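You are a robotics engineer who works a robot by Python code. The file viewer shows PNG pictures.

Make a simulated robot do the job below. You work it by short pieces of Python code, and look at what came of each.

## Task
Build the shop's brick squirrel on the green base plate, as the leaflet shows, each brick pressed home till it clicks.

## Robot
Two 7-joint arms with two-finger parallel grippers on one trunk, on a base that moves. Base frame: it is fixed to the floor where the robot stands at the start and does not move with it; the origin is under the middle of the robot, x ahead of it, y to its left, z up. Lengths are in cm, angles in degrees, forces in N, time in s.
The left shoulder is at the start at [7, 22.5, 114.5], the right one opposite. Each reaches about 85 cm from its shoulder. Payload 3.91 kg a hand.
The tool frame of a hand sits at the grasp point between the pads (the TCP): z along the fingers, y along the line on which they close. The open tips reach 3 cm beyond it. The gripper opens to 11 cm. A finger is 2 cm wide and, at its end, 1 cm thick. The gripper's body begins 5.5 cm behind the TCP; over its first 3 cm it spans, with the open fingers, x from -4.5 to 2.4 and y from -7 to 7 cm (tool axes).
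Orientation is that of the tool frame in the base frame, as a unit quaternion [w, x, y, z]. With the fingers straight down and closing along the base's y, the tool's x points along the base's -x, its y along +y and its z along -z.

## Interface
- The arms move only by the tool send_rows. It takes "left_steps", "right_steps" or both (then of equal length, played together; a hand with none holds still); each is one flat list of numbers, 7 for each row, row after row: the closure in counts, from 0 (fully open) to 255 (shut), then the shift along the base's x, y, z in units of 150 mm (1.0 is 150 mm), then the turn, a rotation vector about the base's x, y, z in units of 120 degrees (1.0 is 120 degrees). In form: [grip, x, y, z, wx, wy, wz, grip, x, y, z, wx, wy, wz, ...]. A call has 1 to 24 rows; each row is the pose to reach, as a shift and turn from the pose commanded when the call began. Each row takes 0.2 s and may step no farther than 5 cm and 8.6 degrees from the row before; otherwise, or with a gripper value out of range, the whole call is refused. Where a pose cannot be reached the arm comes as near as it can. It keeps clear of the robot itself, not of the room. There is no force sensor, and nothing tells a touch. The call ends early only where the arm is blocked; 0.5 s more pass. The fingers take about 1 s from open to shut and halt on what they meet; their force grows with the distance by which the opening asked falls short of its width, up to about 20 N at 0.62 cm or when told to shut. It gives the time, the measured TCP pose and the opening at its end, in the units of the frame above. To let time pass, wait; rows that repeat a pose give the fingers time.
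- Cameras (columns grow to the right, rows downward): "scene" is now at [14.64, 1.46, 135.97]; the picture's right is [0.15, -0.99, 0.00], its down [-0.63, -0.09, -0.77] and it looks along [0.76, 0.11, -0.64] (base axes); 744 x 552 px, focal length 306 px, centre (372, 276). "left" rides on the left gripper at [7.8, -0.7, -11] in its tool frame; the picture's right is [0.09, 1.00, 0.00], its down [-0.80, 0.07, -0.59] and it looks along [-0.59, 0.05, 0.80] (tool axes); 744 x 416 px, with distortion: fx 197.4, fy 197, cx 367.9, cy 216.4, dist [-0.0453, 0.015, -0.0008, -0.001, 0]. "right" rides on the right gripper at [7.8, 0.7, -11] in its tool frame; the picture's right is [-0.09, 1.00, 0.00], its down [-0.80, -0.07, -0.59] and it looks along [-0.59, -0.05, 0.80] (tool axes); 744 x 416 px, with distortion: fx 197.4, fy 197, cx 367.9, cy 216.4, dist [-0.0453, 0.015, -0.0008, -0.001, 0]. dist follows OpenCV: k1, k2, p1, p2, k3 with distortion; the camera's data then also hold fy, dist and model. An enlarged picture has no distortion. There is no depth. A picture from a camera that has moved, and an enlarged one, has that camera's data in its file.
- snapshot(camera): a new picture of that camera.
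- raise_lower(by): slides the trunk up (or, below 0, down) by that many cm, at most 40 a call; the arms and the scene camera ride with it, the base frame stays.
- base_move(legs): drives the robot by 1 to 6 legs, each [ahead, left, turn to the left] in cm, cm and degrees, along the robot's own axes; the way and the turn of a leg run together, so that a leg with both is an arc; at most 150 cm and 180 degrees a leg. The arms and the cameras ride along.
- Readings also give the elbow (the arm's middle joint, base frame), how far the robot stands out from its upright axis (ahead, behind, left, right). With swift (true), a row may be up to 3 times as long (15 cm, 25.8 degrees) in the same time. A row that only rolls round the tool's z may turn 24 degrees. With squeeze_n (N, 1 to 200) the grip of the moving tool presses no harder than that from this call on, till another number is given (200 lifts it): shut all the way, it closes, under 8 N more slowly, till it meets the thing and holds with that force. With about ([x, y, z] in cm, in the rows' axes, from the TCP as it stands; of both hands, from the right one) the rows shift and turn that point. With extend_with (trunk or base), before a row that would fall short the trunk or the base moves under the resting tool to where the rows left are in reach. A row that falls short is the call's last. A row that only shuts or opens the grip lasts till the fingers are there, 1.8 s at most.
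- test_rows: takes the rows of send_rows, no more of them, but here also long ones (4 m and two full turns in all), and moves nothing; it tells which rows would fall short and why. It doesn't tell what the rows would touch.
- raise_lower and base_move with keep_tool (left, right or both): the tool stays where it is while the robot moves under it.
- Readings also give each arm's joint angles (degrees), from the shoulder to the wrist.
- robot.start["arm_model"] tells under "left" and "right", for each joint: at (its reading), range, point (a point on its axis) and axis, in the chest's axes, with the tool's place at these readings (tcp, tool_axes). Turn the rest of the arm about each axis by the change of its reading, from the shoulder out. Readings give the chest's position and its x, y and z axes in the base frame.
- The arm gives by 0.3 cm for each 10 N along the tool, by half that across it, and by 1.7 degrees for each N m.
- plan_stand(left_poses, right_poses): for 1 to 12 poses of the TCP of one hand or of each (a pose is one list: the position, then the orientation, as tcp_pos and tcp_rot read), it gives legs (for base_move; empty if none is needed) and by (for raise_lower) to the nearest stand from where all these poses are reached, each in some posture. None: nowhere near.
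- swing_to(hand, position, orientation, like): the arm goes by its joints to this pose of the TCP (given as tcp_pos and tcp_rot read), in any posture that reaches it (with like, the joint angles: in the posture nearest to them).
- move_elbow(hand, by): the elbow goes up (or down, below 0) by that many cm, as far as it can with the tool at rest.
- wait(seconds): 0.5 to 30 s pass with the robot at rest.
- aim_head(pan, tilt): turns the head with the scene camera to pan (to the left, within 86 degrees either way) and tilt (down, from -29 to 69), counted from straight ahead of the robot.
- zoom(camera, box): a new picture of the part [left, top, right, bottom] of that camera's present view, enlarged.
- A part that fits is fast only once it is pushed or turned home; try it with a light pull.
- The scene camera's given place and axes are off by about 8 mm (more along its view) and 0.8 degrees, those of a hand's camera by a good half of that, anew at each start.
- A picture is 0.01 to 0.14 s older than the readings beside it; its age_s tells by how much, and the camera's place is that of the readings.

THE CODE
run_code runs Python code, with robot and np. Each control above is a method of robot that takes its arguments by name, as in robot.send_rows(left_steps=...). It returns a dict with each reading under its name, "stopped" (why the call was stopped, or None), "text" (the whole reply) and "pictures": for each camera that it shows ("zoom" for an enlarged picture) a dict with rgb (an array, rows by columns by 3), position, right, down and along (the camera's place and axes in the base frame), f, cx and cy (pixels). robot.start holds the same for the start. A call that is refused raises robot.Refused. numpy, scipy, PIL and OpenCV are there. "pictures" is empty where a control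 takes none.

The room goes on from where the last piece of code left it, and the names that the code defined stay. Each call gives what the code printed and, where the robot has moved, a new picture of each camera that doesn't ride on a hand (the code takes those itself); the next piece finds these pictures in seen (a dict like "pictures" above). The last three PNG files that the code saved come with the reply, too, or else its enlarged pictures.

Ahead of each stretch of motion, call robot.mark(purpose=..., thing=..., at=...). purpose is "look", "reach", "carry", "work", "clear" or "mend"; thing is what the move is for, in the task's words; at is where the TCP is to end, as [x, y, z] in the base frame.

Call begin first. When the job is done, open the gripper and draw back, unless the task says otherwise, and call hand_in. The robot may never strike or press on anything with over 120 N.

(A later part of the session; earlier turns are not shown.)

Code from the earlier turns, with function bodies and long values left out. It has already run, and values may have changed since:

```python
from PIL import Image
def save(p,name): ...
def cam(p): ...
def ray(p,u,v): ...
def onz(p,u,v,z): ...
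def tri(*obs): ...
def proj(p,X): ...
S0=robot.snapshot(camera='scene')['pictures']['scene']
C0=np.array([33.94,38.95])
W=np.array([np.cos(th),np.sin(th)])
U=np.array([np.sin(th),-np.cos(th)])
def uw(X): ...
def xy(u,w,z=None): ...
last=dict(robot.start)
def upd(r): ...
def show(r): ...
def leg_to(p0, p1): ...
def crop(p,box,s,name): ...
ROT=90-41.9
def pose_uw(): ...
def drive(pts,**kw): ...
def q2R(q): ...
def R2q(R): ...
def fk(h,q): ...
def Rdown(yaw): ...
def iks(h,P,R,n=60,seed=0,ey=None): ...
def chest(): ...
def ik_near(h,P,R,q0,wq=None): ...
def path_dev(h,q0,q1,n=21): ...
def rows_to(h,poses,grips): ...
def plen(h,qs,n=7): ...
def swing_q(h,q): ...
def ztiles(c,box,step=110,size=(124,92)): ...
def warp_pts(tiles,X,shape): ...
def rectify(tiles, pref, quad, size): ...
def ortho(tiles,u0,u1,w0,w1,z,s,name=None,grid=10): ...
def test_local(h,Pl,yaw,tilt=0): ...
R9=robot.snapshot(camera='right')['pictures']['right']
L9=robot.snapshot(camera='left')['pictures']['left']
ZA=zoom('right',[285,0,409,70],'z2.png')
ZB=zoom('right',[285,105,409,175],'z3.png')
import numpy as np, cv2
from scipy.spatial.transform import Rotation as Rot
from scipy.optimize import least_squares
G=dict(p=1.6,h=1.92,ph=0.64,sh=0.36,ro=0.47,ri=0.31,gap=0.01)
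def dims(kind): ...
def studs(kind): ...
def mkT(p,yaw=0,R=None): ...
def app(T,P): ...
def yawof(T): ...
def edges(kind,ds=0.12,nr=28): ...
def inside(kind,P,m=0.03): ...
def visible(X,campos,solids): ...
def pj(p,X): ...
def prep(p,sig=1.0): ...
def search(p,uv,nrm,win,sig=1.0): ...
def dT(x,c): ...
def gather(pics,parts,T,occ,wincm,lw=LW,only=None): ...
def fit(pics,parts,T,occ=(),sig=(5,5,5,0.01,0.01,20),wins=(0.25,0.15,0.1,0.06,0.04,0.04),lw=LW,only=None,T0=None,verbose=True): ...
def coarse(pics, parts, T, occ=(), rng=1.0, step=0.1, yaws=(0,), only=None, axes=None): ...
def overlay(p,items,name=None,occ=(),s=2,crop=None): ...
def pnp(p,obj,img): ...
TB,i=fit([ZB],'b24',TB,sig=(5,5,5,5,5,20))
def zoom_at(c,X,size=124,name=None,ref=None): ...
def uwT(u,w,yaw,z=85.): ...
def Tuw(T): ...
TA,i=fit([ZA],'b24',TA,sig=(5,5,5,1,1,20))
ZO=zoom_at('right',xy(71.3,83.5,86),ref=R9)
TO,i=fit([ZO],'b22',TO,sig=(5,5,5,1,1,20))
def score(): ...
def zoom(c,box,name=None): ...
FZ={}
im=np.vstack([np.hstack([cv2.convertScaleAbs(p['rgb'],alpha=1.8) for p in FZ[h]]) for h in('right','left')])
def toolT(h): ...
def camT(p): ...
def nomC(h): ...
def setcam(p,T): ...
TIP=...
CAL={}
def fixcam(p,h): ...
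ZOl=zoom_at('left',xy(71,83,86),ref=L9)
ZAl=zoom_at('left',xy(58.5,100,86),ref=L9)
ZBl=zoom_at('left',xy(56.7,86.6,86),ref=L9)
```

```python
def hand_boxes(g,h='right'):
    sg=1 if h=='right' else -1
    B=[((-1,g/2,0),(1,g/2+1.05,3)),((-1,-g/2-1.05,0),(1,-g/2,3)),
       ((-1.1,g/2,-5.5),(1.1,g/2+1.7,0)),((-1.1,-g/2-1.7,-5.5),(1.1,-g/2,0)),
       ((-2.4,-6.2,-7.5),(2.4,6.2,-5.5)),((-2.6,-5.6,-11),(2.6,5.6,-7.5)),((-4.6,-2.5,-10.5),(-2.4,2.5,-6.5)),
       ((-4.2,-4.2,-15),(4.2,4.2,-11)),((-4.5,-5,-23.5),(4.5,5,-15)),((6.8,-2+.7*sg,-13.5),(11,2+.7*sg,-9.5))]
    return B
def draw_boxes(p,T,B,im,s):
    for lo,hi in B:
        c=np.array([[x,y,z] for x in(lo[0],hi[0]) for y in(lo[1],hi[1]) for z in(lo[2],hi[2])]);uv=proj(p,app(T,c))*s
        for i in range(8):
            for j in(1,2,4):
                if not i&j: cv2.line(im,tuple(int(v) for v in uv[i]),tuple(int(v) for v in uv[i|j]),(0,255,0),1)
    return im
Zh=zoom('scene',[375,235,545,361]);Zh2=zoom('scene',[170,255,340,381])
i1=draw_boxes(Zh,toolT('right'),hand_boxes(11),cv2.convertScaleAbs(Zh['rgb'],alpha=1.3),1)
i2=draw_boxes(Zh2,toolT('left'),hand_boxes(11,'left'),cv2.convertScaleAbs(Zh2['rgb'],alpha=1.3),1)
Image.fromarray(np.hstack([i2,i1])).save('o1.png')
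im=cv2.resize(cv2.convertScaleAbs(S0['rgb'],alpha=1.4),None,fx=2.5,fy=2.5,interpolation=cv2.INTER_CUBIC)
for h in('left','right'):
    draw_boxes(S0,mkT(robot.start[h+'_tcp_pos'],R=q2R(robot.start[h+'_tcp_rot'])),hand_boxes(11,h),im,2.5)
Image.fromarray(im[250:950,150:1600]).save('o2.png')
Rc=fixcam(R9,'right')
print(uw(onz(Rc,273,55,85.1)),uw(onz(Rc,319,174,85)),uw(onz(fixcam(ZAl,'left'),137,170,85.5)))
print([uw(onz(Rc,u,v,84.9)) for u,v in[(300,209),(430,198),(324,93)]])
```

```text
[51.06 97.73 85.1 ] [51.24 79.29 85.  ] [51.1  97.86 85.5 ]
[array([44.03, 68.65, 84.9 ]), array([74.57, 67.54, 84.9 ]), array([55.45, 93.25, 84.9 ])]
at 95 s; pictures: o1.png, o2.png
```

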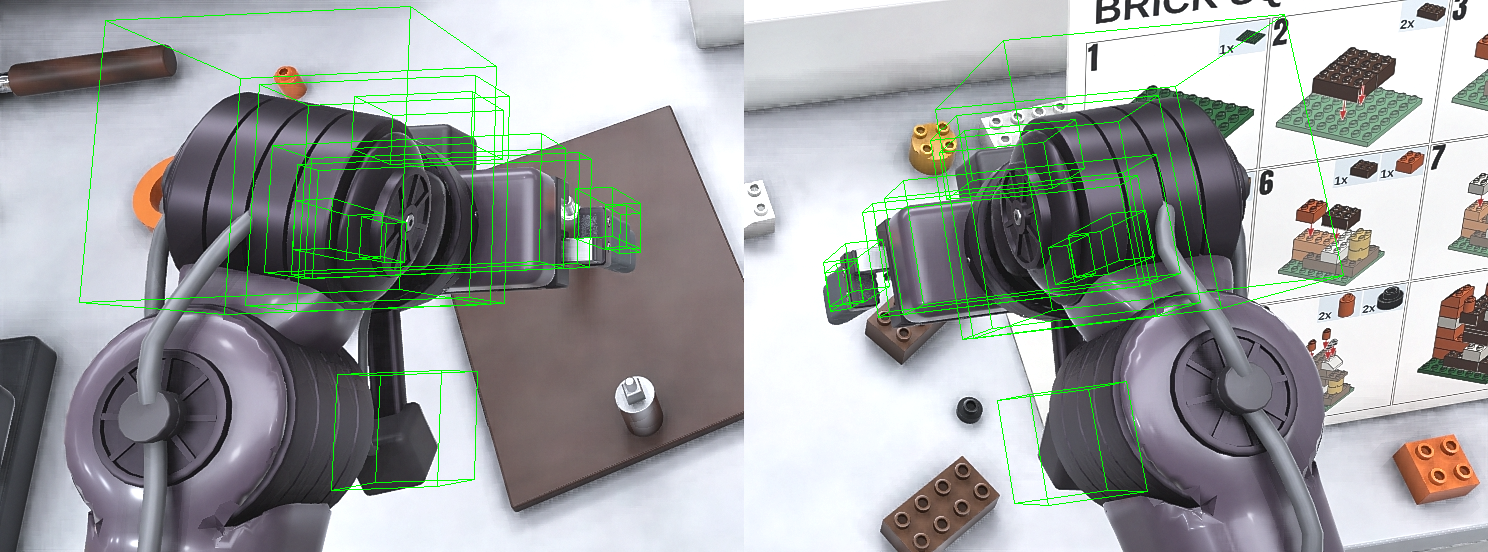

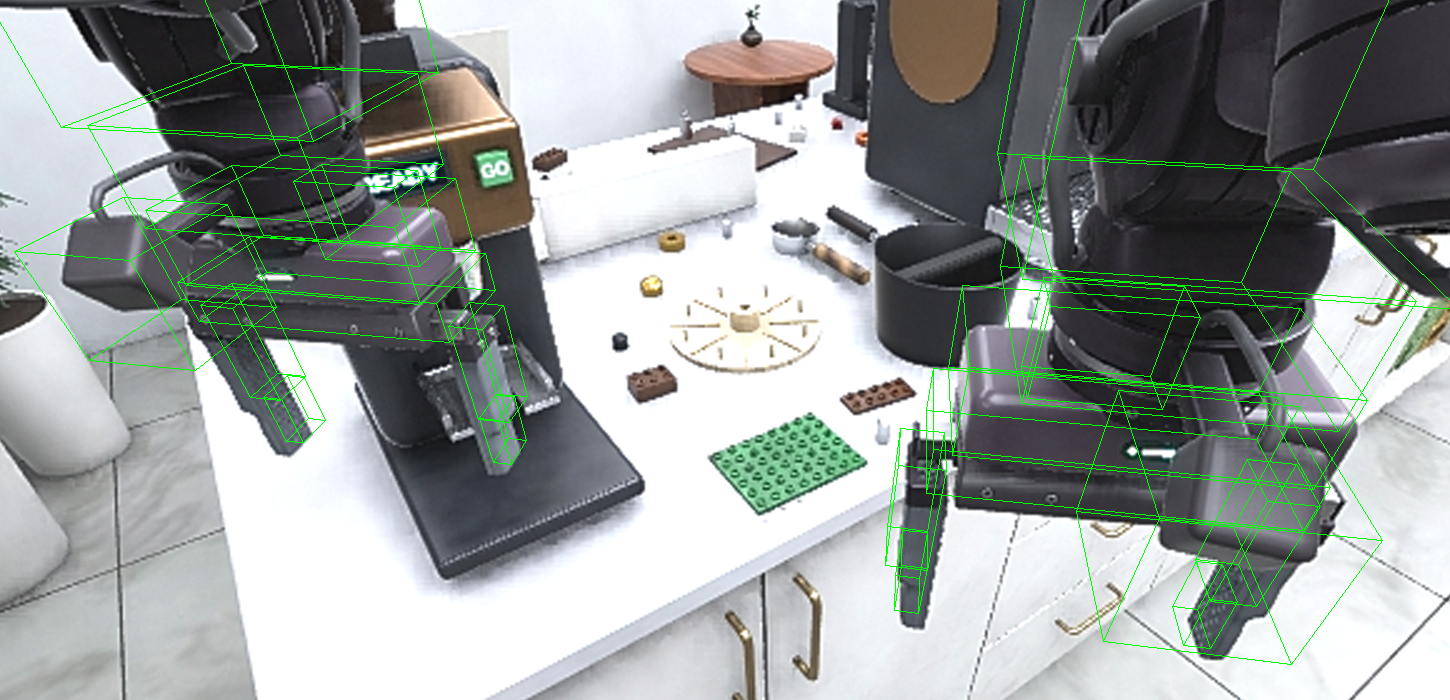

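```python
lib2=r'''
from scipy.spatial.transform import Slerp
from scipy.ndimage import gaussian_filter1d
ZT=84.9
cmd={};grip={'left':0.,'right':0.}
def resync(hs=('left','right')):
    for h in hs: cmd[h]=toolT(h)
def cnt(op): return float(np.clip(255*(1-op/11.),0,255))
def Rtool(phi,tilt=0,roll=0):
    # phi: direction (counter frame) of the tool's x, the camera's side; tilt>0 leans the wrist toward it; roll>0 leans it toward the tool's +y
    return Rdown(phi-ROT+180)@Rot.from_euler('y',-tilt,degrees=True).as_matrix()@Rot.from_euler('x',roll,degrees=True).as_matrix()
def TT(u,w,z,phi,tilt=0,roll=0): return mkT(xy(u,w,z),R=Rtool(phi,tilt,roll))
def up(T,dz): return mkT([0,0,dz])@T
def ang(A,B): return np.degrees(Rot.from_matrix(A[:3,:3]@B[:3,:3].T).magnitude())
def plan(T0,wps,v=4.2,wv=7.8,n=None,blend=1.2,ease=True):
    Ts=[T0]+list(wps);cost=[0]
    for a,b in zip(Ts[:-1],Ts[1:]): cost.append(cost[-1]+max(np.linalg.norm(a[:3,3]-b[:3,3])/v,ang(a,b)/wv,1e-3))
    cost=np.array(cost);L=cost[-1];m=400;s=np.linspace(0,L,m)
    P=np.stack([np.interp(s,cost,[T[i,3] for T in Ts]) for i in range(3)],1)
    Q=Slerp(cost,Rot.from_matrix([T[:3,:3] for T in Ts]))(s).as_quat()
    for i in range(1,m):
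        if Q[i]@Q[i-1]<0: Q[i]*=-1
    if len(Ts)>2 and blend>0:
        def sm(A):
            Ae=np.r_[2*A[0]-A[:0:-1],A,2*A[-1]-A[-2::-1]]
            return gaussian_filter1d(Ae,0.25*blend/L*m,axis=0)[m-1:2*m-1]
        P=sm(P);Q=sm(Q)
    e=1.5 if ease else 0
    N=n or max(1,int(np.ceil(L+e)))
    vv=np.ones(N)
    if ease and N>=3: vv[0]=0.6;vv[-1]=0.35;vv[-2]=0.75 if N>3 else 1
    f=np.cumsum(vv)/vv.sum();out=[]
    for x in f*(m-1):
        i=min(int(x),m-2);a=x-i
        out.append(mkT(P[i]*(1-a)+P[i+1]*a,R=Rot.from_quat(Q[i]*(1-a)+Q[i+1]*a).as_matrix()))
    out[-1]=Ts[-1].copy()
    return out
def flat(T0,Ts,gs):
    o=[]
    for T,g in zip(Ts,gs):
        o+=[float(g)]+((T[:3,3]-T0[:3,3])/15).tolist()+(np.degrees(Rot.from_matrix(T[:3,:3]@T0[:3,:3].T).as_rotvec())/120).tolist()
    return o
def send(quiet=False,test=False,**kw):
    seq={h:kw.pop(h) for h in('left','right') if h in kw};S={}
    n=max(len(v[0]) for v in seq.values())
    for h,(Ts,gs) in seq.items():
        gs=[grip[h] if gs is None else gs]*len(Ts) if gs is None or np.isscalar(gs) else list(gs)
        S[h]=(list(Ts)+[Ts[-1]]*(n-len(Ts)),gs+[gs[-1]]*(n-len(gs)))
    if test:
        k=np.unique(np.linspace(0,n-1,min(n,24)).round().astype(int))
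        return robot.test_rows(**{h+'_steps':flat(cmd[h],[S[h][0][i] for i in k],[S[h][1][i] for i in k]) for h in S})['text']
    for a in range(0,n,24):
        r=upd(robot.send_rows(**{h+'_steps':flat(cmd[h],S[h][0][a:a+24],S[h][1][a:a+24]) for h in S},**kw))
        for h in S: cmd[h]=S[h][0][a:a+24][-1].copy();grip[h]=S[h][1][a:a+24][-1]
        if r['stopped']:
            print('STOPPED',r['stopped']);print(r['text']);resync(S.keys());raise RuntimeError('stopped')
    if not quiet:
        for h in S: print(h,'t',r['t'],'tcp',uw(r[h+'_tcp_pos']),'read-cmd',uw(r[h+'_tcp_pos'])-uw(cmd[h][:3,3]),'ang %.2f'%ang(toolT(h),cmd[h]),'open',r[h+'_opening'])
    return r
def hand_boxes(g,h='right'):
    sg=1 if h=='right' else -1
    return [((-1,g/2,0),(1,g/2+1.05,3)),((-1,-g/2-1.05,0),(1,-g/2,3)),
       ((-1.1,g/2,-7),(1.1,g/2+1.6,0)),((-1.1,-g/2-1.6,-7),(1.1,-g/2,0)),
       ((-2.4,-5.4,-11),(2.4,5.4,-5.5)),((-4.6,-2.5,-11),(-2.4,2.5,-5.5)),
       ((-3.6,-3.6,-15),(3.6,3.6,-11)),((6.3,-1.8+.7*sg,-14),(10.8,1.8+.7*sg,-9.8)),((3,-1,-15),(7,1,-12))]
def hand_pts(g,h):
    o=[]
    for lo,hi in hand_boxes(g,h):
        ax=[np.linspace(a,b,max(2,int((b-a)/1.5)+2)) for a,b in zip(lo,hi)]
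        o.append(np.stack(np.meshgrid(*ax),-1).reshape(-1,3))
    return np.concatenate(o)
def boxd(P,lo,hi):
    d=np.maximum(np.array(lo)-P,P-np.array(hi));return np.linalg.norm(np.maximum(d,0),axis=1)+np.minimum(d.max(1),0)
def card(u0,u1,wb,wt,zt=112.5):
    s=np.linspace(0,1,60);wz=np.stack([wb+(wt-wb)*s,85+(zt-85)*s],1)
    def f(P):
        d=np.linalg.norm(P[:,None,1:]-wz[None],axis=2).min(1)
        return np.hypot(d,np.maximum(np.maximum(u0-P[:,0],P[:,0]-u1),0))-0.2
    return f
def bx(lo,hi): return lambda P:boxd(P,lo,hi)
def cyl(u,w,r,z): return lambda P:np.maximum(np.hypot(P[:,0]-u,P[:,1]-w)-r,P[:,2]-z)
OBS=dict(leaflet=card(9,51.3,98,82.5),strut=bx((41,79,85),(44,85,106)),rail=bx((8,62.5,85),(81,68.8,95)),espresso=bx((99,0,85),(190,57,150)),
  pressbase=bx((120,85.5,85),(140.5,101.5,88.5)),presscol=bx((121.5,90,85),(128,97,108)),presshead=bx((121.5,90,98),(138,97,108)),lever=bx((132,90,108),(143,97,120)),
  prize=card(147.5,190,87.5,71),post1=cyl(85.7,96,1.3,92),post2=cyl(87,84,1,92),grinder=bx((14,17,85),(34,47,165)),gtray=bx((14,10,85),(34,47,89)),knock=cyl(78,17.5,9.5,98))
def uwN(P): return np.c_[(P[:,:2]-C0)@U,(P[:,:2]-C0)@W,P[:,2]]
def arm_spheres(h,T,q0):
    c,A=chest();q,e=ik_near(h,A.T@(T[:3,3]-c),A.T@T[:3,:3],q0);pts=fk(h,q)[2]@A.T+c
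    S=[(pts[3]+(pts[4]-pts[3])*s,r) for s,r in zip(np.linspace(0,1,8),[5.8,5,4.2,4,4,4,4.2,5.3])]+[(pts[5],5.5),(pts[6],4.2),((pts[4]+pts[5])/2,4.8)]+[(pts[1]+(pts[3]-pts[1])*s,5.5) for s in(0.3,0.6)]
    return np.array([s[0] for s in S]),np.array([s[1] for s in S]),q,e
def check(left=None,right=None,g=None,lim=3.0):
    seq={'left':left or [cmd['left']],'right':right or [cmd['right']]};n=max(len(v) for v in seq.values())
    q={h:np.array(last[h+'_joint angles']) for h in seq};best={}
    for i in range(n):
        D={}
        for h,Ts in seq.items():
            T=Ts[min(i,len(Ts)-1)];C,r,q[h],e=arm_spheres(h,T,q[h]);HP=app(T,hand_pts((g or {}).get(h,last[h+'_opening']),h))
            if e>0.3: best[h+' unreachable']=(-e,i)
            P=np.r_[C,HP];r=np.r_[r,np.zeros(len(HP))];D[h]=(P,r);Pu=uwN(P)
            for k,f in OBS.items():
                d=f(Pu)-r;j=d.argmin();key=h+(' arm ' if j<len(C) else ' hand ')+k
                if d[j]<best.get(key,(lim,))[0]: best[key]=(round(float(d[j]),1),i)
        d=(np.linalg.norm(D['left'][0][:,None]-D['right'][0][None],axis=2)-D['left'][1][:,None]-D['right'][1][None]).min()
        if d<best.get('arms',(lim+3,))[0]: best['arms']=(round(float(d),1),i)
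    print('rows',n,'near:',best,{h:np.round(q[h]).tolist() for h in q})
def mark(purpose,thing,T): robot.mark(purpose=purpose,thing=thing,at=[round(float(v),1) for v in T[:3,3]])
def graspT(Tb,phi,tip,tilt=0,off=0,roll=0):
    # tool pose with the fingertips' middle 'tip' cm above the brick's bottom
    R=Rtool(phi,tilt,roll);p=Tb[:3,3]+np.array([0,0,tip])+off*Rtool(phi)[:,0]
    return mkT(p-3*R[:,2],R=R)
'''
open('lib2.py','w').write(lib2);exec(lib2);resync()
TA=uwT(58.92,99.62,30.1,ZT);TB=uwT(57.24,86.23,36.3,ZT)
gA=graspT(TA,120.1,0.8)
pR=plan(cmd['right'],[up(gA,7),gA]);check(right=pR,g={'right':8.4});print(send(right=(pR,cnt(8.4)),test=True))
gB=graspT(TB,36.3,0.85,tilt=10,off=0.2)
parkR=TT(52,112,102,100)
sv=dict(cmd);cmd['right']=parkR
pL=plan(cmd['left'],[gB@mkT([0,0,-8]),gB]);check(left=pL,g={'left':5.2,'right':6.4});cmd.update(sv)
```

```text
rows 8 near: {'right hand leaflet': (2.4, 7)} {'left': [-8.0, -0.0, -7.0, 116.0, -10.0, -85.0, 13.0], 'right': [-4.0, 1.0, -11.0, 89.0, -7.0, -86.0, -15.0]}
every row is in reach
rows 12 near: {'left unreachable': (np.float64(-2.211069878201683), 11), 'left hand leaflet': (2.4, 10)} {'left': [43.0, -23.0, -38.0, 20.0, -20.0, -51.0, 10.0], 'right': [-29.0, 0.0, 0.0, 131.0, 1.0, -102.0, -13.0]}
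at 95 s; pictures: scene
```

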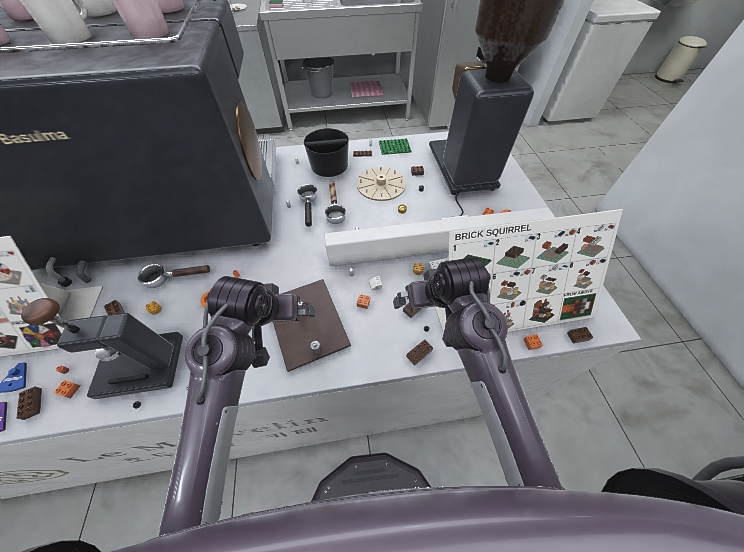

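```python
for tilt in(10,15,20):
    gB=graspT(TB,36.3,0.85,tilt=tilt,off=0.2)
    pR=plan(cmd['right'],[gB@mkT([0,0,-8]),gB]);check(right=pR,g={'right':5.2});print(send(right=(pR,cnt(5.2)),test=True))
sv=dict(cmd);cmd['right']=TT(44,112,102,60)
pL=plan(cmd['left'],[up(gA,7),gA]);check(left=pL,g={'left':8.4,'right':3.2});cmd.update(sv)
```

```text
rows 11 near: {'right hand leaflet': (2.4, 9)} {'left': [-8.0, -0.0, -7.0, 116.0, -10.0, -85.0, 13.0], 'right': [20.0, -3.0, -18.0, 61.0, 25.0, -76.0, 45.0]}
every row is in reach
rows 11 near: {} {'left': [-8.0, -0.0, -7.0, 116.0, -10.0, -85.0, 13.0], 'right': [19.0, -0.0, -25.0, 62.0, 27.0, -74.0, 49.0]}
every row is in reach
rows 11 near: {} {'left': [-8.0, -0.0, -7.0, 116.0, -10.0, -85.0, 13.0], 'right': [19.0, 2.0, -32.0, 63.0, 29.0, -73.0, 53.0]}
every row is in reach
rows 11 near: {'arms': (3.1, 8), 'left hand leaflet': (2.4, 10)} {'left': [21.0, -23.0, -42.0, 47.0, 8.0, -77.0, 72.0], 'right': [-25.0, -3.0, 13.0, 128.0, 12.0, -104.0, 2.0]}
at 95 s; pictures: scene
```

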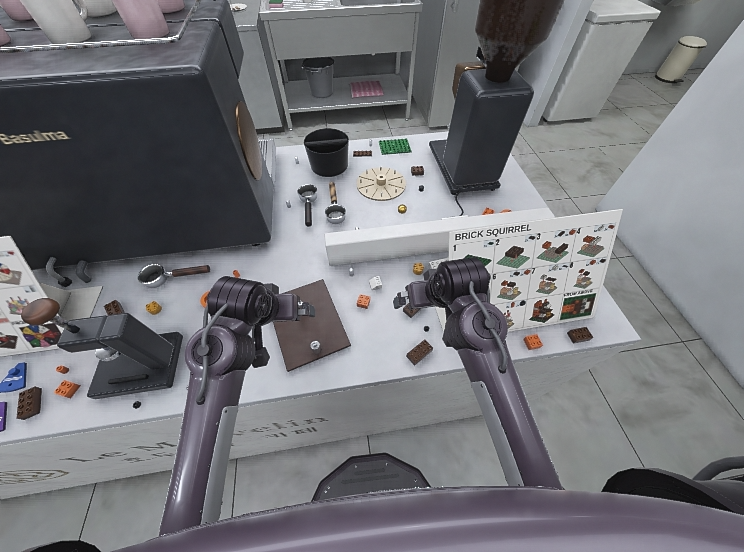

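```python
def rawcam(h):
    p=robot.snapshot(camera=h)['pictures'][h];return fixcam(p,h)
def tool_from(p,h): return camT(p)@np.linalg.inv(CAL[h])
def occ_hand(h,T,g):
    return [(((-1.15,g/2-0.03,-7),(1.15,g/2+1.8,3.1)),T),(((-1.15,-g/2-1.8,-7),(1.15,-g/2+0.03,3.1)),T),(((-3,-7.5,-10),(2.6,7.5,-5.3)),T)]
def shots(h,X,pad=8,maxw=150,ref=None):
    ref=ref or rawcam(h);uv=proj(ref,X)
    l,t=np.maximum(uv.min(0)-pad,0);r_,b=np.minimum(uv.max(0)+pad,[744,262])
    sx=float(np.clip(max(r_-l,(b-t)*744/416),124,maxw));sy=sx*416/744
    nx=int(np.ceil((r_-l-10)/(sx-10)-1e-6));ny=int(np.ceil((b-t-8)/(sy-8)-1e-6));out=[]
    xs=np.linspace(l,r_-sx,nx) if nx>1 else [(l+r_-sx)/2];ys=np.linspace(t,b-sy,ny) if ny>1 else [(t+b-sy)/2]
    for y in ys:
        for x in xs:
            x=int(np.clip(x,0,744-sx));y=int(np.clip(y,0,416-sy))
            p=fixcam(zoom(h,[x,y,x+int(sx),y+int(round(sy))]),h)
            p['occ']=occ_hand(h,tool_from(p,h),last[h+'_opening']);out.append(p)
    return out
def corners(kind,T):
    a,b,hh,_=dims(kind);return app(T,np.array([[x,y,z] for x in(-a,a) for y in(-b,b) for z in(0,hh+.45)]))
def montage(ims,name,cols=2):
    hh=max(i.shape[0] for i in ims);ww=max(i.shape[1] for i in ims);cols=min(cols,len(ims))
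    M=np.zeros((hh*int(np.ceil(len(ims)/cols)),ww*cols,3),np.uint8)
    for k,i in enumerate(ims): M[k//cols*hh:k//cols*hh+i.shape[0],k%cols*ww:k%cols*ww+i.shape[1]]=i
    Image.fromarray(M).save(name)
def locate(h,kind,T,rng=0.6,yaws=(-4,-2,0,2,4),name='o1.png',zs=0.3,pad=10,occ=(),ps=None):
    ps=ps or shots(h,corners(kind,T),pad=pad,maxw=190)
    T2=coarse(ps,kind,T,occ=occ,rng=rng,yaws=yaws) if rng else T
    T2,i=fit(ps,kind,T2,occ=occ,sig=(5,5,zs,.3,.3,20),wins=(.15,.1,.06,.04,.04))
    if name: montage([overlay(p,[(kind,T2)],s=1,occ=occ) for p in ps],name)
    print(kind,'at',Tuw(T2));locate.ps=ps
    return T2
gB=graspT(TB,36.3,0.85,tilt=8,off=0.2)
mark('reach','brown 2x4 brick (step 2)',gB)
pR=plan(cmd['right'],[gB@mkT([0,0,-9]),gB@mkT([0,0,-3.5])]);check(right=pR,g={'right':5.2})
send(right=(pR,cnt(5.4)))
TB2=locate('right','b24',TB)
p=locate.ps[0];print('cam-tool vs cmd',Tuw(tool_from(p,'right'))-Tuw(cmd['right']))
```

```text
rows 11 near: {'right hand leaflet': (2.2, 10)} {'left': [-8.0, -0.0, -7.0, 116.0, -10.0, -85.0, 13.0], 'right': [19.0, -2.0, -19.0, 68.0, 26.0, -83.0, 43.0]}
right t 97.6 tcp [58.41 86.75 92.08] read-cmd [ 0.28 -0.13 -0.11] ang 0.18 open 5.37
fit n=726 med=0.25px inl=0.95 sd [0.01 0.01 0.02 0.14 0.12 0.06] moved [-0.25  0.06 -0.3   0.12  0.26  0.06]
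b24 at [57.01 86.51 84.6  36.36]
cam-tool vs cmd [ 0.26 -0.05 -0.14  0.18]
at 98 s; pictures: scene, o1.png
```

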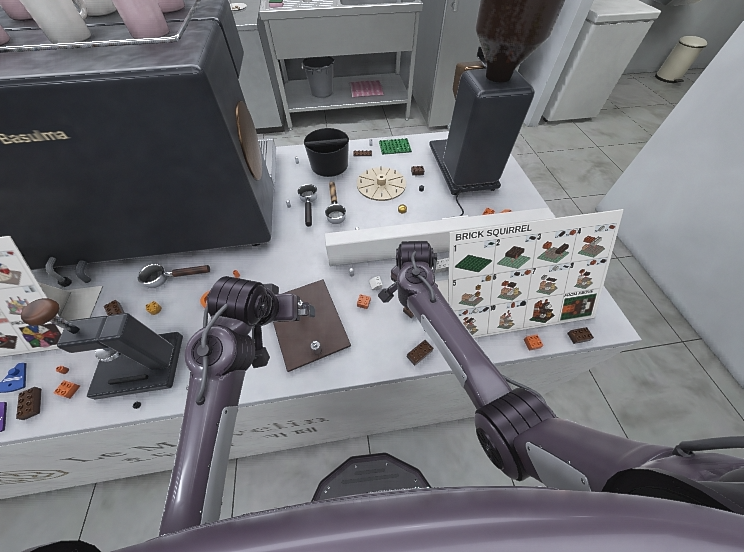

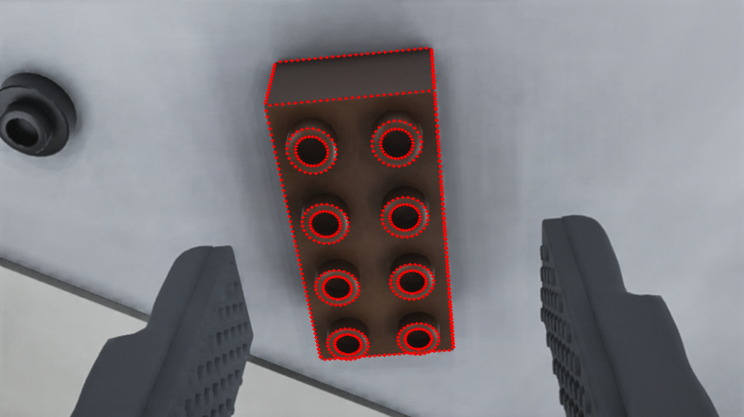

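```python
def rel(h,goal,meas):
    T=cmd[h].copy();T[:3,3]+=goal[:3,3]-meas[:3,3];T[:3,:3]=goal[:3,:3]@meas[:3,:3].T@cmd[h][:3,:3];return T
held={}
def inhand(h,kind,Tg,name='o2.png',rng=0.3):
    # pose of the held piece in the tool frame
    ref=rawcam(h);Tt=tool_from(ref,h)
    ps=shots(h,corners(kind,Tt@Tg),ref=ref,maxw=190)
    T2=coarse(ps,kind,Tt@Tg,rng=rng,step=0.05) if rng else Tt@Tg
    T2,i=fit(ps,kind,T2,sig=(1,1,.5,2,2,3),wins=(.12,.08,.05,.04,.04))
    if name: montage([overlay(p,[(kind,T2)],s=1) for p in ps],name)
    Tn=np.linalg.inv(Tt)@T2;D=Tn@np.linalg.inv(Tg)
    print('in hand',Tn[:3,3],'change',Tn[:3,3]-Tg[:3,3],np.degrees(Rot.from_matrix(D[:3,:3]).as_rotvec()))
    held[h]=(kind,Tn);return Tn
meas=tool_from(locate.ps[0],'right')
gB=graspT(TB2,Tuw(TB2)[3],0.85,tilt=8,off=0.2)
g=rel('right',gB,meas)
pR=plan(cmd['right'],[g],v=2.5)
send(right=(pR+[g],[grip['right']]*len(pR)+[255]))
Tn=inhand('right','b24',np.linalg.inv(gB)@TB2)
```

```text
right t 99.5 tcp [57.42 86.71 88.27] read-cmd [ 0.17 -0.22 -0.29] ang 0.39 open 3.11
fit n=618 med=0.32px inl=0.91 sd [0.01 0.01 0.01 0.2  0.13 0.07] moved [ 0.1  -0.04  0.15 -0.31  0.01 -0.04]
in hand [-0.01 -0.03  3.71] change [ 0.07 -0.03 -0.16] [-0.29  0.05  0.09]
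at 100 s; pictures: scene, o2.png
```

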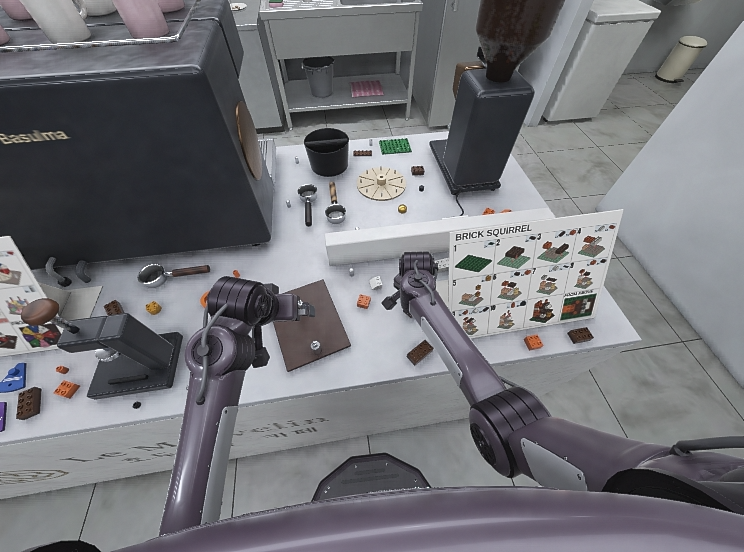

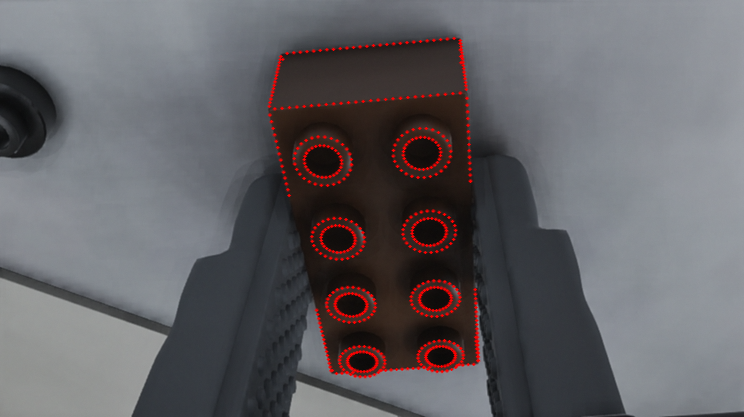

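```python
def localT(x,y,z,tilt=-20,yaw=0):
    c,A=chest();hd=last['robot x, y, heading'][2]
    return mkT(c+A@np.array([x,y,z],float),R=Rdown(hd+yaw)@Rot.from_euler('y',-tilt,degrees=True).as_matrix())
TA=uwT(58.85,99.7,30.1,84.8);gA=graspT(TA,120.1,0.9)
pR=plan(cmd['right'],[TT(59.5,88.5,96,40,8),TT(56,103,100,60,0),localT(30,-32,-41,tilt=-10,yaw=-10)])
pL=plan(cmd['left'],[up(gA,10),up(gA,3.5)])
pL=[cmd['left']]*4+pL
check(left=pL,right=pR,g={'left':8.6,'right':3.2})
print(send(left=(pL,cnt(8.6)),right=(pR,255),test=True))
```

```text
rows 15 near: {'right hand leaflet': (2.0, 0), 'arms': (3.8, 14), 'left hand leaflet': (2.9, 14)} {'left': [19.0, -22.0, -45.0, 56.0, 14.0, -84.0, 67.0], 'right': [-19.0, 3.0, 13.0, 121.0, 16.0, -114.0, -17.0]}
left hand would fall short: row 11, 12, 13, 14, 15 (row 11: the arm would meet the robot's body; short by 2.1 cm and 3.0 degrees; the last pose is in reach with the trunk moved by -25.0 cm; with extend_with the robot looks for a place from which the rows are in reach)
at 100 s; pictures: scene
```

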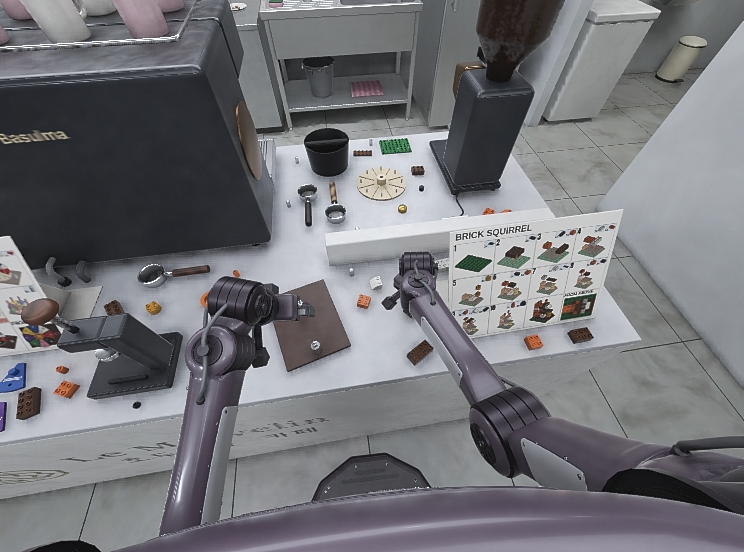

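```python
def drive(pts,**kw):
    p=list(pose_uw());legs=[]
    for q in pts:
        legs.append(leg_to(p,q));p=q
    b0=mkT(list(last['robot x, y, heading'][:2])+[0],last['robot x, y, heading'][2])
    r=upd(robot.base_move(legs=legs,**kw))
    print('drive',r['stopped'],r['t'],pose_uw());resync()
    if r['stopped']: print(r['text']);raise RuntimeError('stopped')
    return r
TRV={'right':(36,-19,-39),'left':(36,19,-39)}
mark('carry','brown 2x4 brick (step 2)',localT(*TRV['right']))
pR=plan(cmd['right'],[TT(59.5,88.5,96,40,8),localT(*TRV['right'])])
check(right=pR);print(send(right=(pR,255),test=True))
send(right=(pR,255))
mark('reach','second brown 2x4 brick (step 2)',gA)
drive([(57,141.5,-90)])
pL=plan(cmd['left'],[up(gA,10),up(gA,3.5)])
check(left=pL,g={'left':8.6,'right':3.2})
print(send(left=(pL,cnt(8.6)),test=True))
```

```text
rows 11 near: {'right hand leaflet': (2.0, 0), 'right unreachable': (np.float64(-4.069024242714017), 10)} {'left': [-8.0, -0.0, -7.0, 116.0, -10.0, -85.0, 13.0], 'right': [-9.0, -1.0, -5.0, 114.0, 0.0, -115.0, 5.0]}
every row is in reach
right t 104.7 tcp [ 55.46 105.17 103.17] read-cmd [-0.08 -0.14 -0.22] ang 0.40 open 3.11
drive None 106.9 [ 57.2  141.08 -89.7 ]
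rows 9 near: {'left hand leaflet': (2.9, 8)} {'left': [3.0, -2.0, -33.0, 87.0, 9.0, -91.0, 53.0], 'right': [78.0, 42.0, -102.0, 100.0, -83.0, 5.0, 147.0]}
every row is in reach
at 107 s; pictures: scene
```

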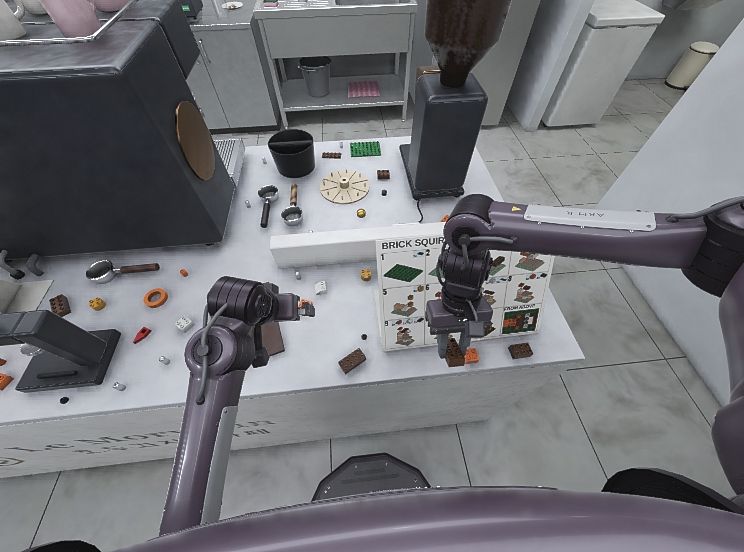

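```python
def localT(x,y,z,tilt=20,yaw=0):
    c,A=chest();hd=last['robot x, y, heading'][2]
    return mkT(c+A@np.array([x,y,z],float),R=Rdown(hd+yaw)@Rot.from_euler('y',-tilt,degrees=True).as_matrix())
print(last['right_joint angles'],last['stands out'])
send(left=(pL,cnt(8.6)))
TA2=locate('left','b24',TA)
c,A=chest();Tt=localT(*TRV['right'])
qT,e=ik_near('right',A.T@(Tt[:3,3]-c),A.T@Tt[:3,:3],[-20,0,-5,120,0,-85,5]);print(qT,e)
q0=np.array(last['right_joint angles']);print(path_dev('right',q0,qT))
for s in np.linspace(0,1,7):
    p,Rr,pts=fk('right',q0+(qT-q0)*s);print(uw(c+A@p),Rr[:,2])
```

```text
[78.3, 42.7, -101.8, 100.7, -82.8, 4.8, 147.8] [51.2, 26.5, 27.8, 48.9]
left t 109.8 tcp [58.93 99.65 92.07] read-cmd [ 0.08 -0.05 -0.13] ang 0.21 open 8.6
fit n=692 med=0.31px inl=0.94 sd [0.01 0.01 0.01 0.15 0.17 0.09] moved [-0.05 -0.06 -0.06 -0.2   0.    0.18]
b24 at [59.06 99.99 84.74 30.28]
[-27.06  11.22 -10.52 131.32   2.62 -83.24  12.72] 0.0008115011711303029
(np.float64(30.719443829154482), np.float64(1.937946684159492))
[ 37.97 104.67 103.24] [-0.34 -0.   -0.94]
[ 52.44 105.55 101.43] [-0.15  0.31 -0.94]
[ 63.84 105.27 105.4 ] [ 0.07  0.61 -0.79]
[ 67.67 101.8  111.12] [ 0.34  0.71 -0.62]
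[ 62.64  97.21 113.13] [ 0.58  0.56 -0.59]
[ 51.21  96.81 109.44] [ 0.61  0.26 -0.75]
[ 38.08 104.57 103.35] [ 0.35 -0.   -0.94]
at 110 s; pictures: scene, o1.png
```

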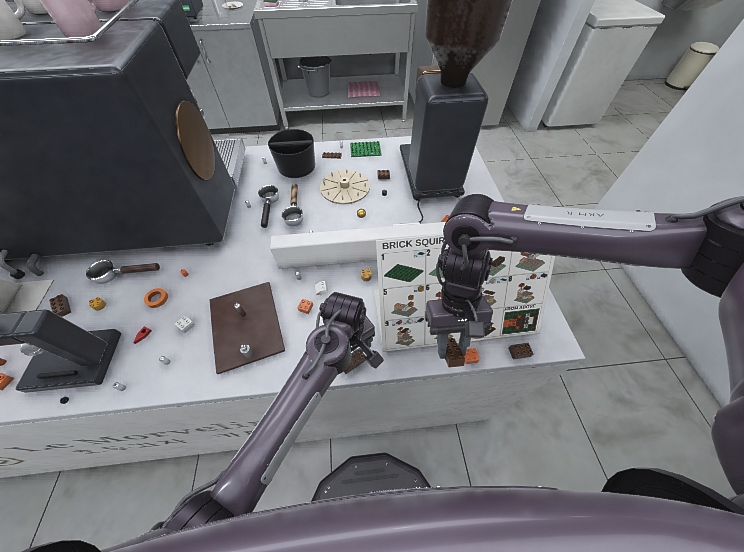

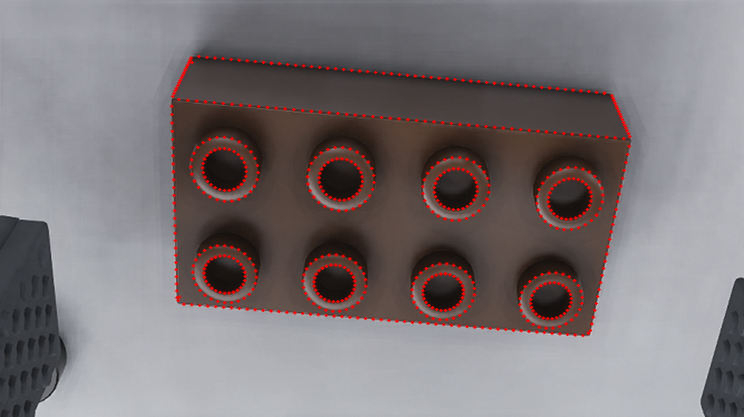

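```python
meas=tool_from(locate.ps[0],'left')
gA=graspT(TA2,Tuw(TA2)[3]+90,0.92)
g=rel('left',gA,meas)
pL=plan(cmd['left'],[g],v=2.5)
send(left=(pL+[g],[grip['left']]*len(pL)+[255]))
Tn=inhand('left','b24',np.linalg.inv(gA)@TA2)
TRV={'right':(38,-17,-38),'left':(38,17,-38)}
mark('carry','two brown 2x4 bricks (step 2)',TT(48,9,100,-90))
pL=plan(cmd['left'],[up(cmd['left'],7),localT(*TRV['left'])])
pR=plan(cmd['right'],[localT(*TRV['right'])])
check(left=pL,right=pR);print(send(left=(pL,255),right=(pR,255),test=True))
```

```text
left t 112.0 tcp [58.91 99.89 88.74] read-cmd [ 0.15  0.04 -0.01] ang 0.12 open 6.27
fit n=648 med=0.35px inl=0.87 sd [0.01 0.01 0.01 0.16 0.21 0.13] moved [-0.   -0.05 -0.11 -0.25  0.11  0.06]
in hand [ 0.   -0.    4.03] change [ 0.   -0.    0.11] [ 0.03 -0.28 -0.06]
rows 8 near: {} {'left': [-21.0, 12.0, -13.0, 129.0, -2.0, -87.0, 20.0], 'right': [77.0, 52.0, -105.0, 126.0, -65.0, -40.0, 157.0]}
every row is in reach
at 112 s; pictures: scene, o2.png
```

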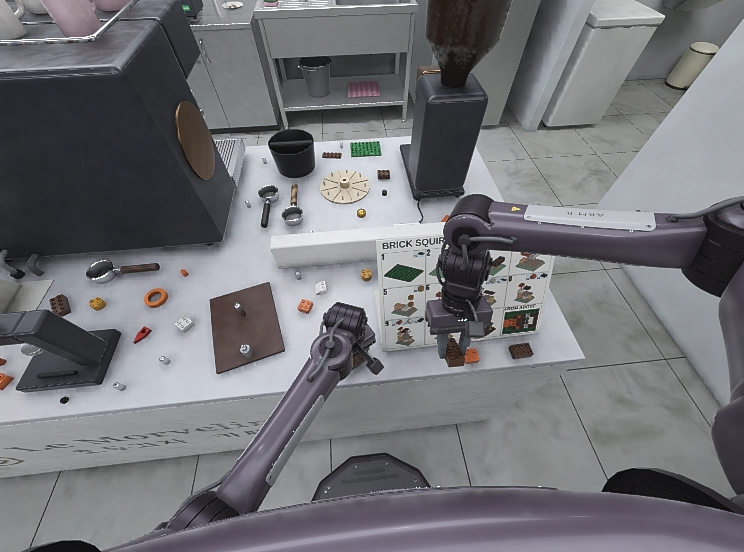

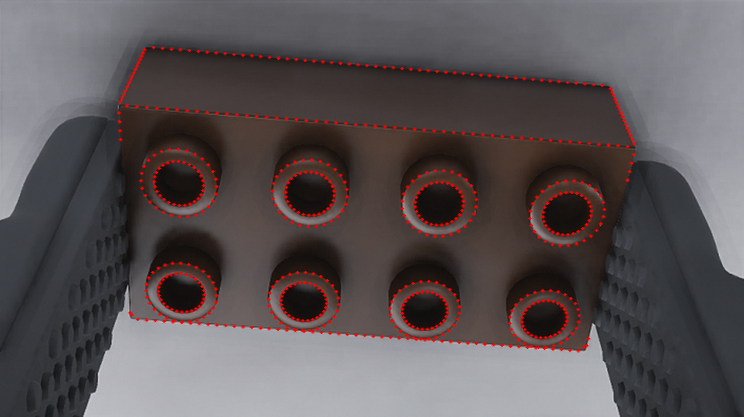

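```python
send(left=(pL,255),right=(pR,255))
print(last['right_joint angles'],last['stands out'])
r=upd(robot.move_elbow(hand='right',by=-30));print(r['stopped'],last['right_joint angles'],last['left_joint angles'],last['stands out'],uw(last['right_tcp_pos']))
```

```text
left t 115.1 tcp [ 74.17 102.7  104.35] read-cmd [ 0.07 -0.09 -0.03] ang 0.14 open 6.27
right t 115.1 tcp [ 40.25 102.61 104.25] read-cmd [ 0.15  0.02 -0.09] ang 0.24 open 3.11
[77.6, 52.0, -106.4, 125.7, -64.5, -40.0, 157.4] [40.7, 26.5, 34.4, 52.1]
None [38.4, 50.8, -60.9, 123.9, -83.6, -50.4, 148.4] [-20.9, 11.7, -13.3, 129.4, -1.0, -87.1, 18.6] [41.3, 26.5, 34.3, 52.1] [ 40.22 102.63 104.26]
at 117 s; pictures: scene
```

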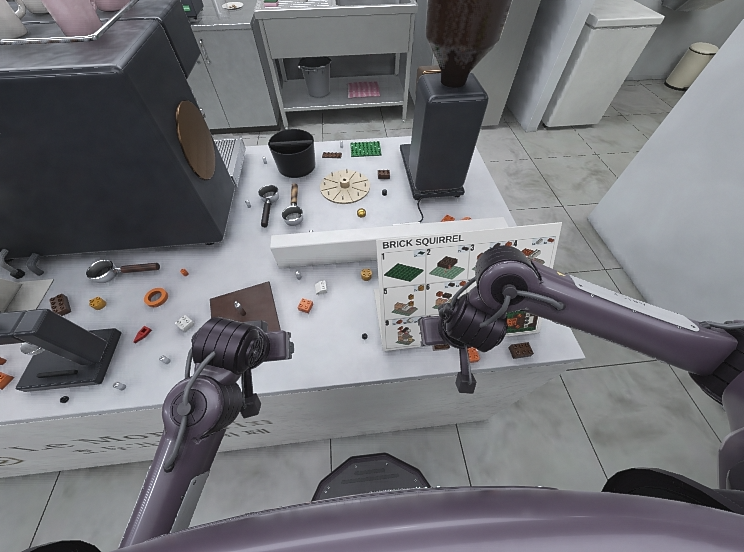

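```python
resync()
def check_swing(h,qs):
    c,A=chest();best={}
    for a,b in zip(qs[:-1],qs[1:]):
        print('dev',path_dev(h,a,b))
        for s in np.linspace(0,1,9):
            p,Rr,pts=fk(h,a+(b-a)*s);T=mkT(c+A@p,R=A@Rr);HP=uwN(np.r_[app(T,hand_pts(last[h+'_opening'],h))])
            o='left' if h=='right' else 'right';OP=uwN(app(cmd[o],hand_pts(last[o+'_opening'],o)))
            print(uw(T[:3,3]),T[:3,2],'obs %.1f'%min(f(HP).min() for f in OBS.values()),'other %.1f'%np.linalg.norm(HP[:,None]-OP[None],axis=2).min())
q0=np.array(last['right_joint angles'])
qT=np.array([-15,4,-8,122,2,-86,8.]);print(fk('right',qT)[0])
check_swing('right',[q0,qT])
```

```text
[ 42.29 -18.61 -38.71]
dev (np.float64(16.998166343817736), np.float64(0.0))
[ 40.22 102.76 104.39] [-0.25 -0.23 -0.94] obs 10.5 other 23.2
[ 46.65 100.82 105.89] [-0.22 -0.41 -0.89] obs 9.1 other 17.5
[ 51.14  98.78 108.2 ] [-0.21 -0.53 -0.82] obs 8.1 other 13.8
[ 53.31  96.63 110.5 ] [-0.24 -0.61 -0.76] obs 7.3 other 12.2
[ 53.14  94.6  112.  ] [-0.29 -0.62 -0.73] obs 6.3 other 12.4
[ 50.94  93.19 112.11] [-0.34 -0.58 -0.74] obs 5.3 other 14.5
[ 47.28  93.02 110.55] [-0.37 -0.5  -0.79] obs 4.5 other 17.5
[ 42.91  94.64 107.5 ] [-0.34 -0.38 -0.86] obs 4.7 other 21.0
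[ 38.59  98.4  103.49] [-0.25 -0.25 -0.94] obs 6.3 other 24.9
at 117 s; pictures: none, as the robot has not moved
```

```python
drive([(6,143,-70)])
drive([(-25,131.5,-25)])
drive([(-39,100,15)])
```

```text
drive None 119.8 [  5.15 143.2  -70.  ]
drive None 122.4 [-25.73 130.75 -25.5 ]
drive None 125.3 [-38.45  99.19  15.5 ]
at 125 s; pictures: scene
```

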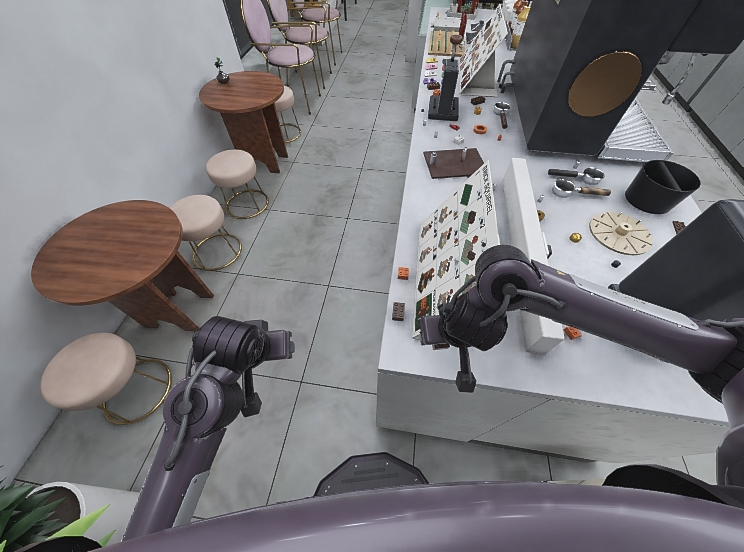

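```python
drive([(-71,52,25)])
S10=robot.snapshot(camera='scene')['pictures']['scene']
Z10=zoom_at('scene',xy(22,55,86),ref=S10,name='z1.png')
T10=ztiles('scene',[380,130,660,330])
ortho(T10,-2,60,20,100,85,12,'map.png');
```

```text
drive None 128.7 [-71.2   52.02  23.7 ]
at 129 s; pictures: scene, z1.png, map.png
```

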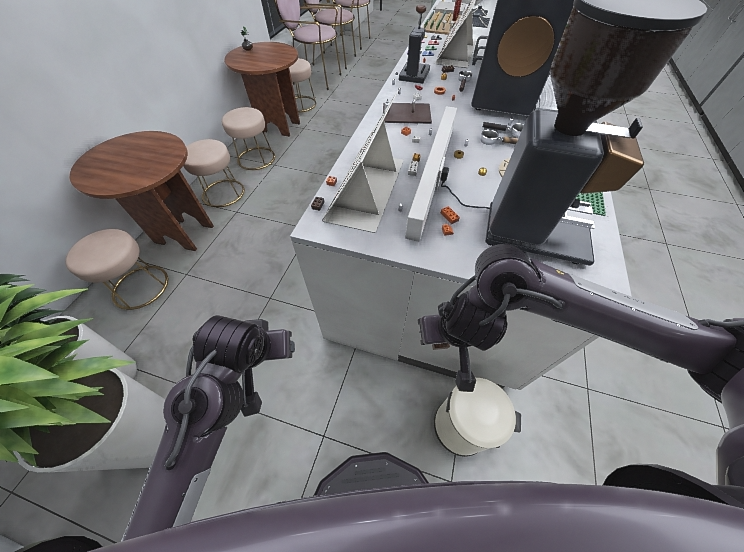

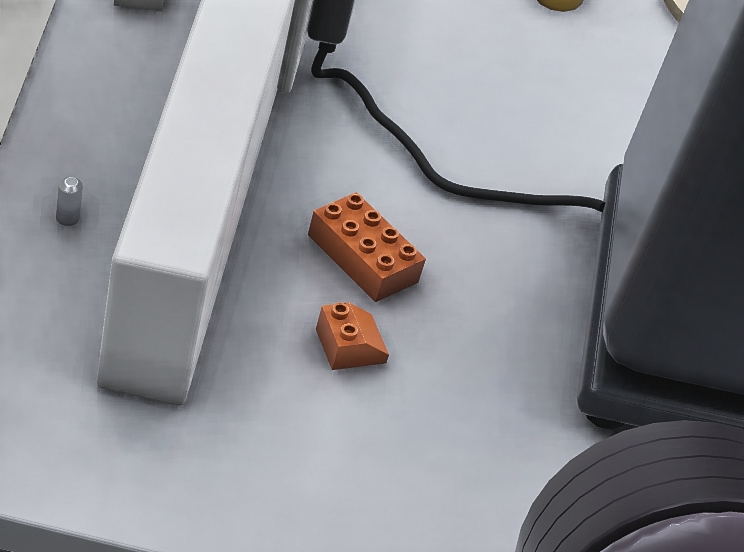

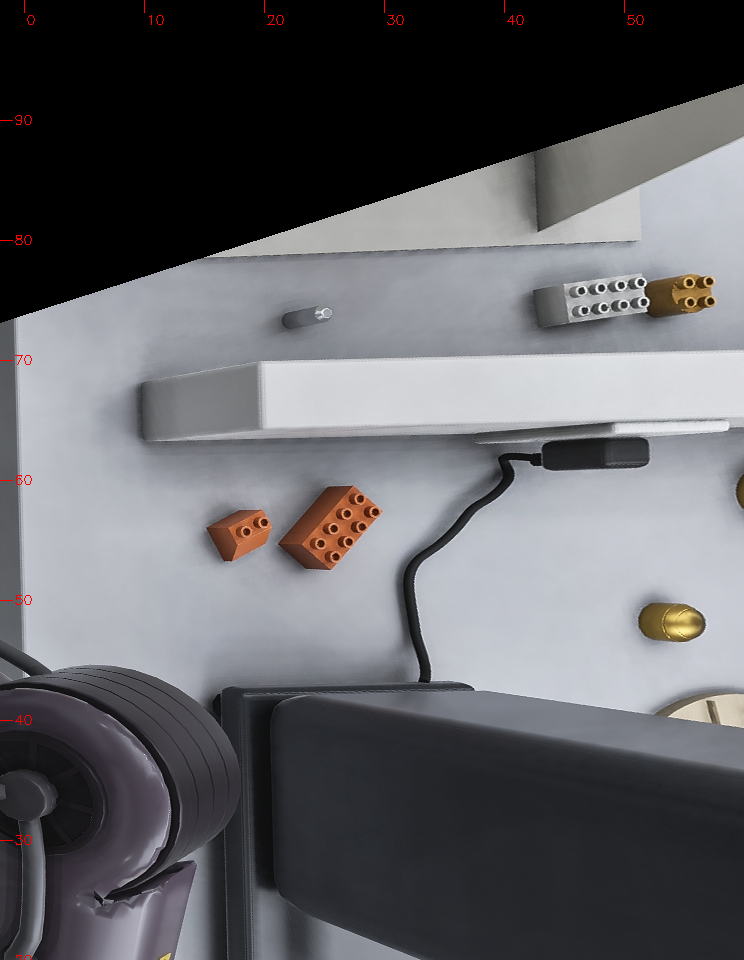

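```python
OBS['rail']=bx((9.5,63,85),(81,68.8,95));OBS['grinder']=bx((16,17,85),(34,42,165));OBS['gtray']=bx((15,10,85),(34,43,89))
try: swing_q('right',qT)
except robot.Refused as ex: print(ex)
resync()
drive([(-70,-22,60)])
drive([(-15,-56,85),(47,-50,90)])
```

```text
it found no way there; nothing moved
drive None 133.3 [-68.43 -20.82  60.7 ]
drive None 140.6 [ 44.47 -51.57  89.1 ]
at 141 s; pictures: scene
```

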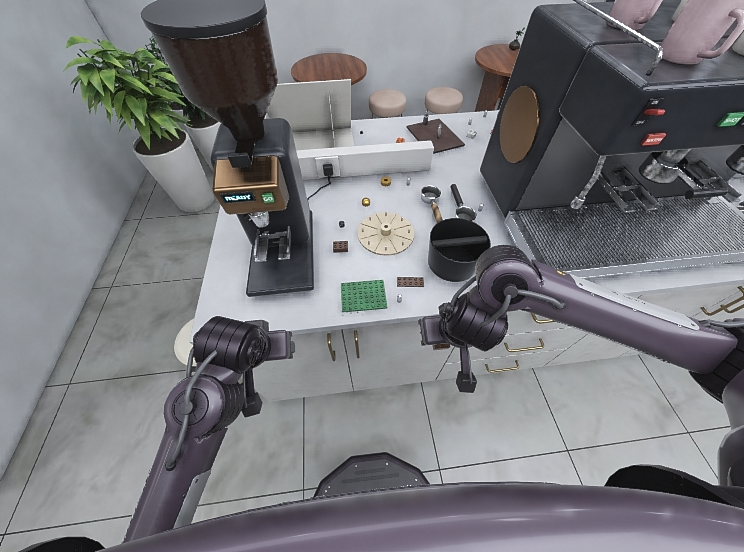

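```python
drive([(48,-39,90)])
S11=robot.snapshot(camera='scene')['pictures']['scene']
Z11=zoom_at('scene',xy(50,12,85),ref=S11,name='z1.png')
TP=coarse([Z11],'base',uwT(48.3,9.5,0,ZT),rng=0.8,yaws=(-3,-1.5,0,1.5,3));TP,i=fit([Z11],'base',TP,sig=(5,5,.2,.1,.1,20));print(Tuw(TP))
overlay(Z11,[('base',TP)],'o1.png')
def slot(TP,x,y,z,yaw=0):
    # x,y: the piece's middle in stud numbers (0..7, 0..5); z: cm above the plate's top
    return TP@mkT([(x-3.5)*1.6,(y-2.5)*1.6,dims('base')[2]+z],yaw)
for yw in(0,180):
    Tg=slot(TP,3.5,3.5,0,yw)@np.linalg.inv(held['right'][1])
    print(yw,Tuw(Tg));pR=plan(cmd['right'],[up(Tg,3)]);check(right=pR);print(send(right=(pR,255),test=True))
    c,A=chest();Th=up(Tg,6)
    q,e=ik_near('right',A.T@(Th[:3,3]-c),A.T@Th[:3,:3],[0,0,-15,100,0,-90,0]);print(q,e,path_dev('right',last['right_joint angles'],q))
```

```text
drive None 142.6 [ 48.26 -38.75  90.3 ]
fit n=2503 med=0.42px inl=0.90 sd [0.01 0.01 0.04 0.09 0.09 0.05] moved [-0.09 -0.12  0.3  -0.03  0.03  0.1 ]
[47.85  9.11 85.2   0.1 ]
0 [48.35 10.67 89.51  0.17]
rows 14 near: {} {'left': [-21.0, 11.0, -13.0, 129.0, -1.0, -87.0, 18.0], 'right': [57.0, 10.0, -82.0, 58.0, -67.0, -22.0, 39.0]}
every row is in reach
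[ 15.98 -11.44 -12.97  73.69 -31.36 -89.59 -42.87] 0.0010492361004365838 (np.float64(11.714204172392664), np.float64(0.0))
180 [  47.34   10.76   89.51 -179.82]
rows 14 near: {'right unreachable': (np.float64(-2.512453338416303), 5), 'arms': (4.7, 10)} {'left': [-21.0, 11.0, -13.0, 129.0, -1.0, -87.0, 18.0], 'right': [29.0, -8.0, -30.0, 55.0, -44.0, -88.0, 164.0]}
right hand would fall short: row 3, 4, 5, 6, 7, 8, 9, 10, 11, 12, 13, 14 (row 3: joint 5, 7 at its end (1 is at the shoulder); short by 0.6 cm and 2.0 degrees; another posture of the arm reaches the last pose; with extend_with the robot looks for a place from which the rows are in reach)
[ 26.9  -13.29 -42.19  58.2   53.62 -93.97  79.19] 0.0019490225376795009 (np.float64(15.0326071690556), np.float64(0.0))
at 143 s; pictures: scene, z1.png, o1.png
```

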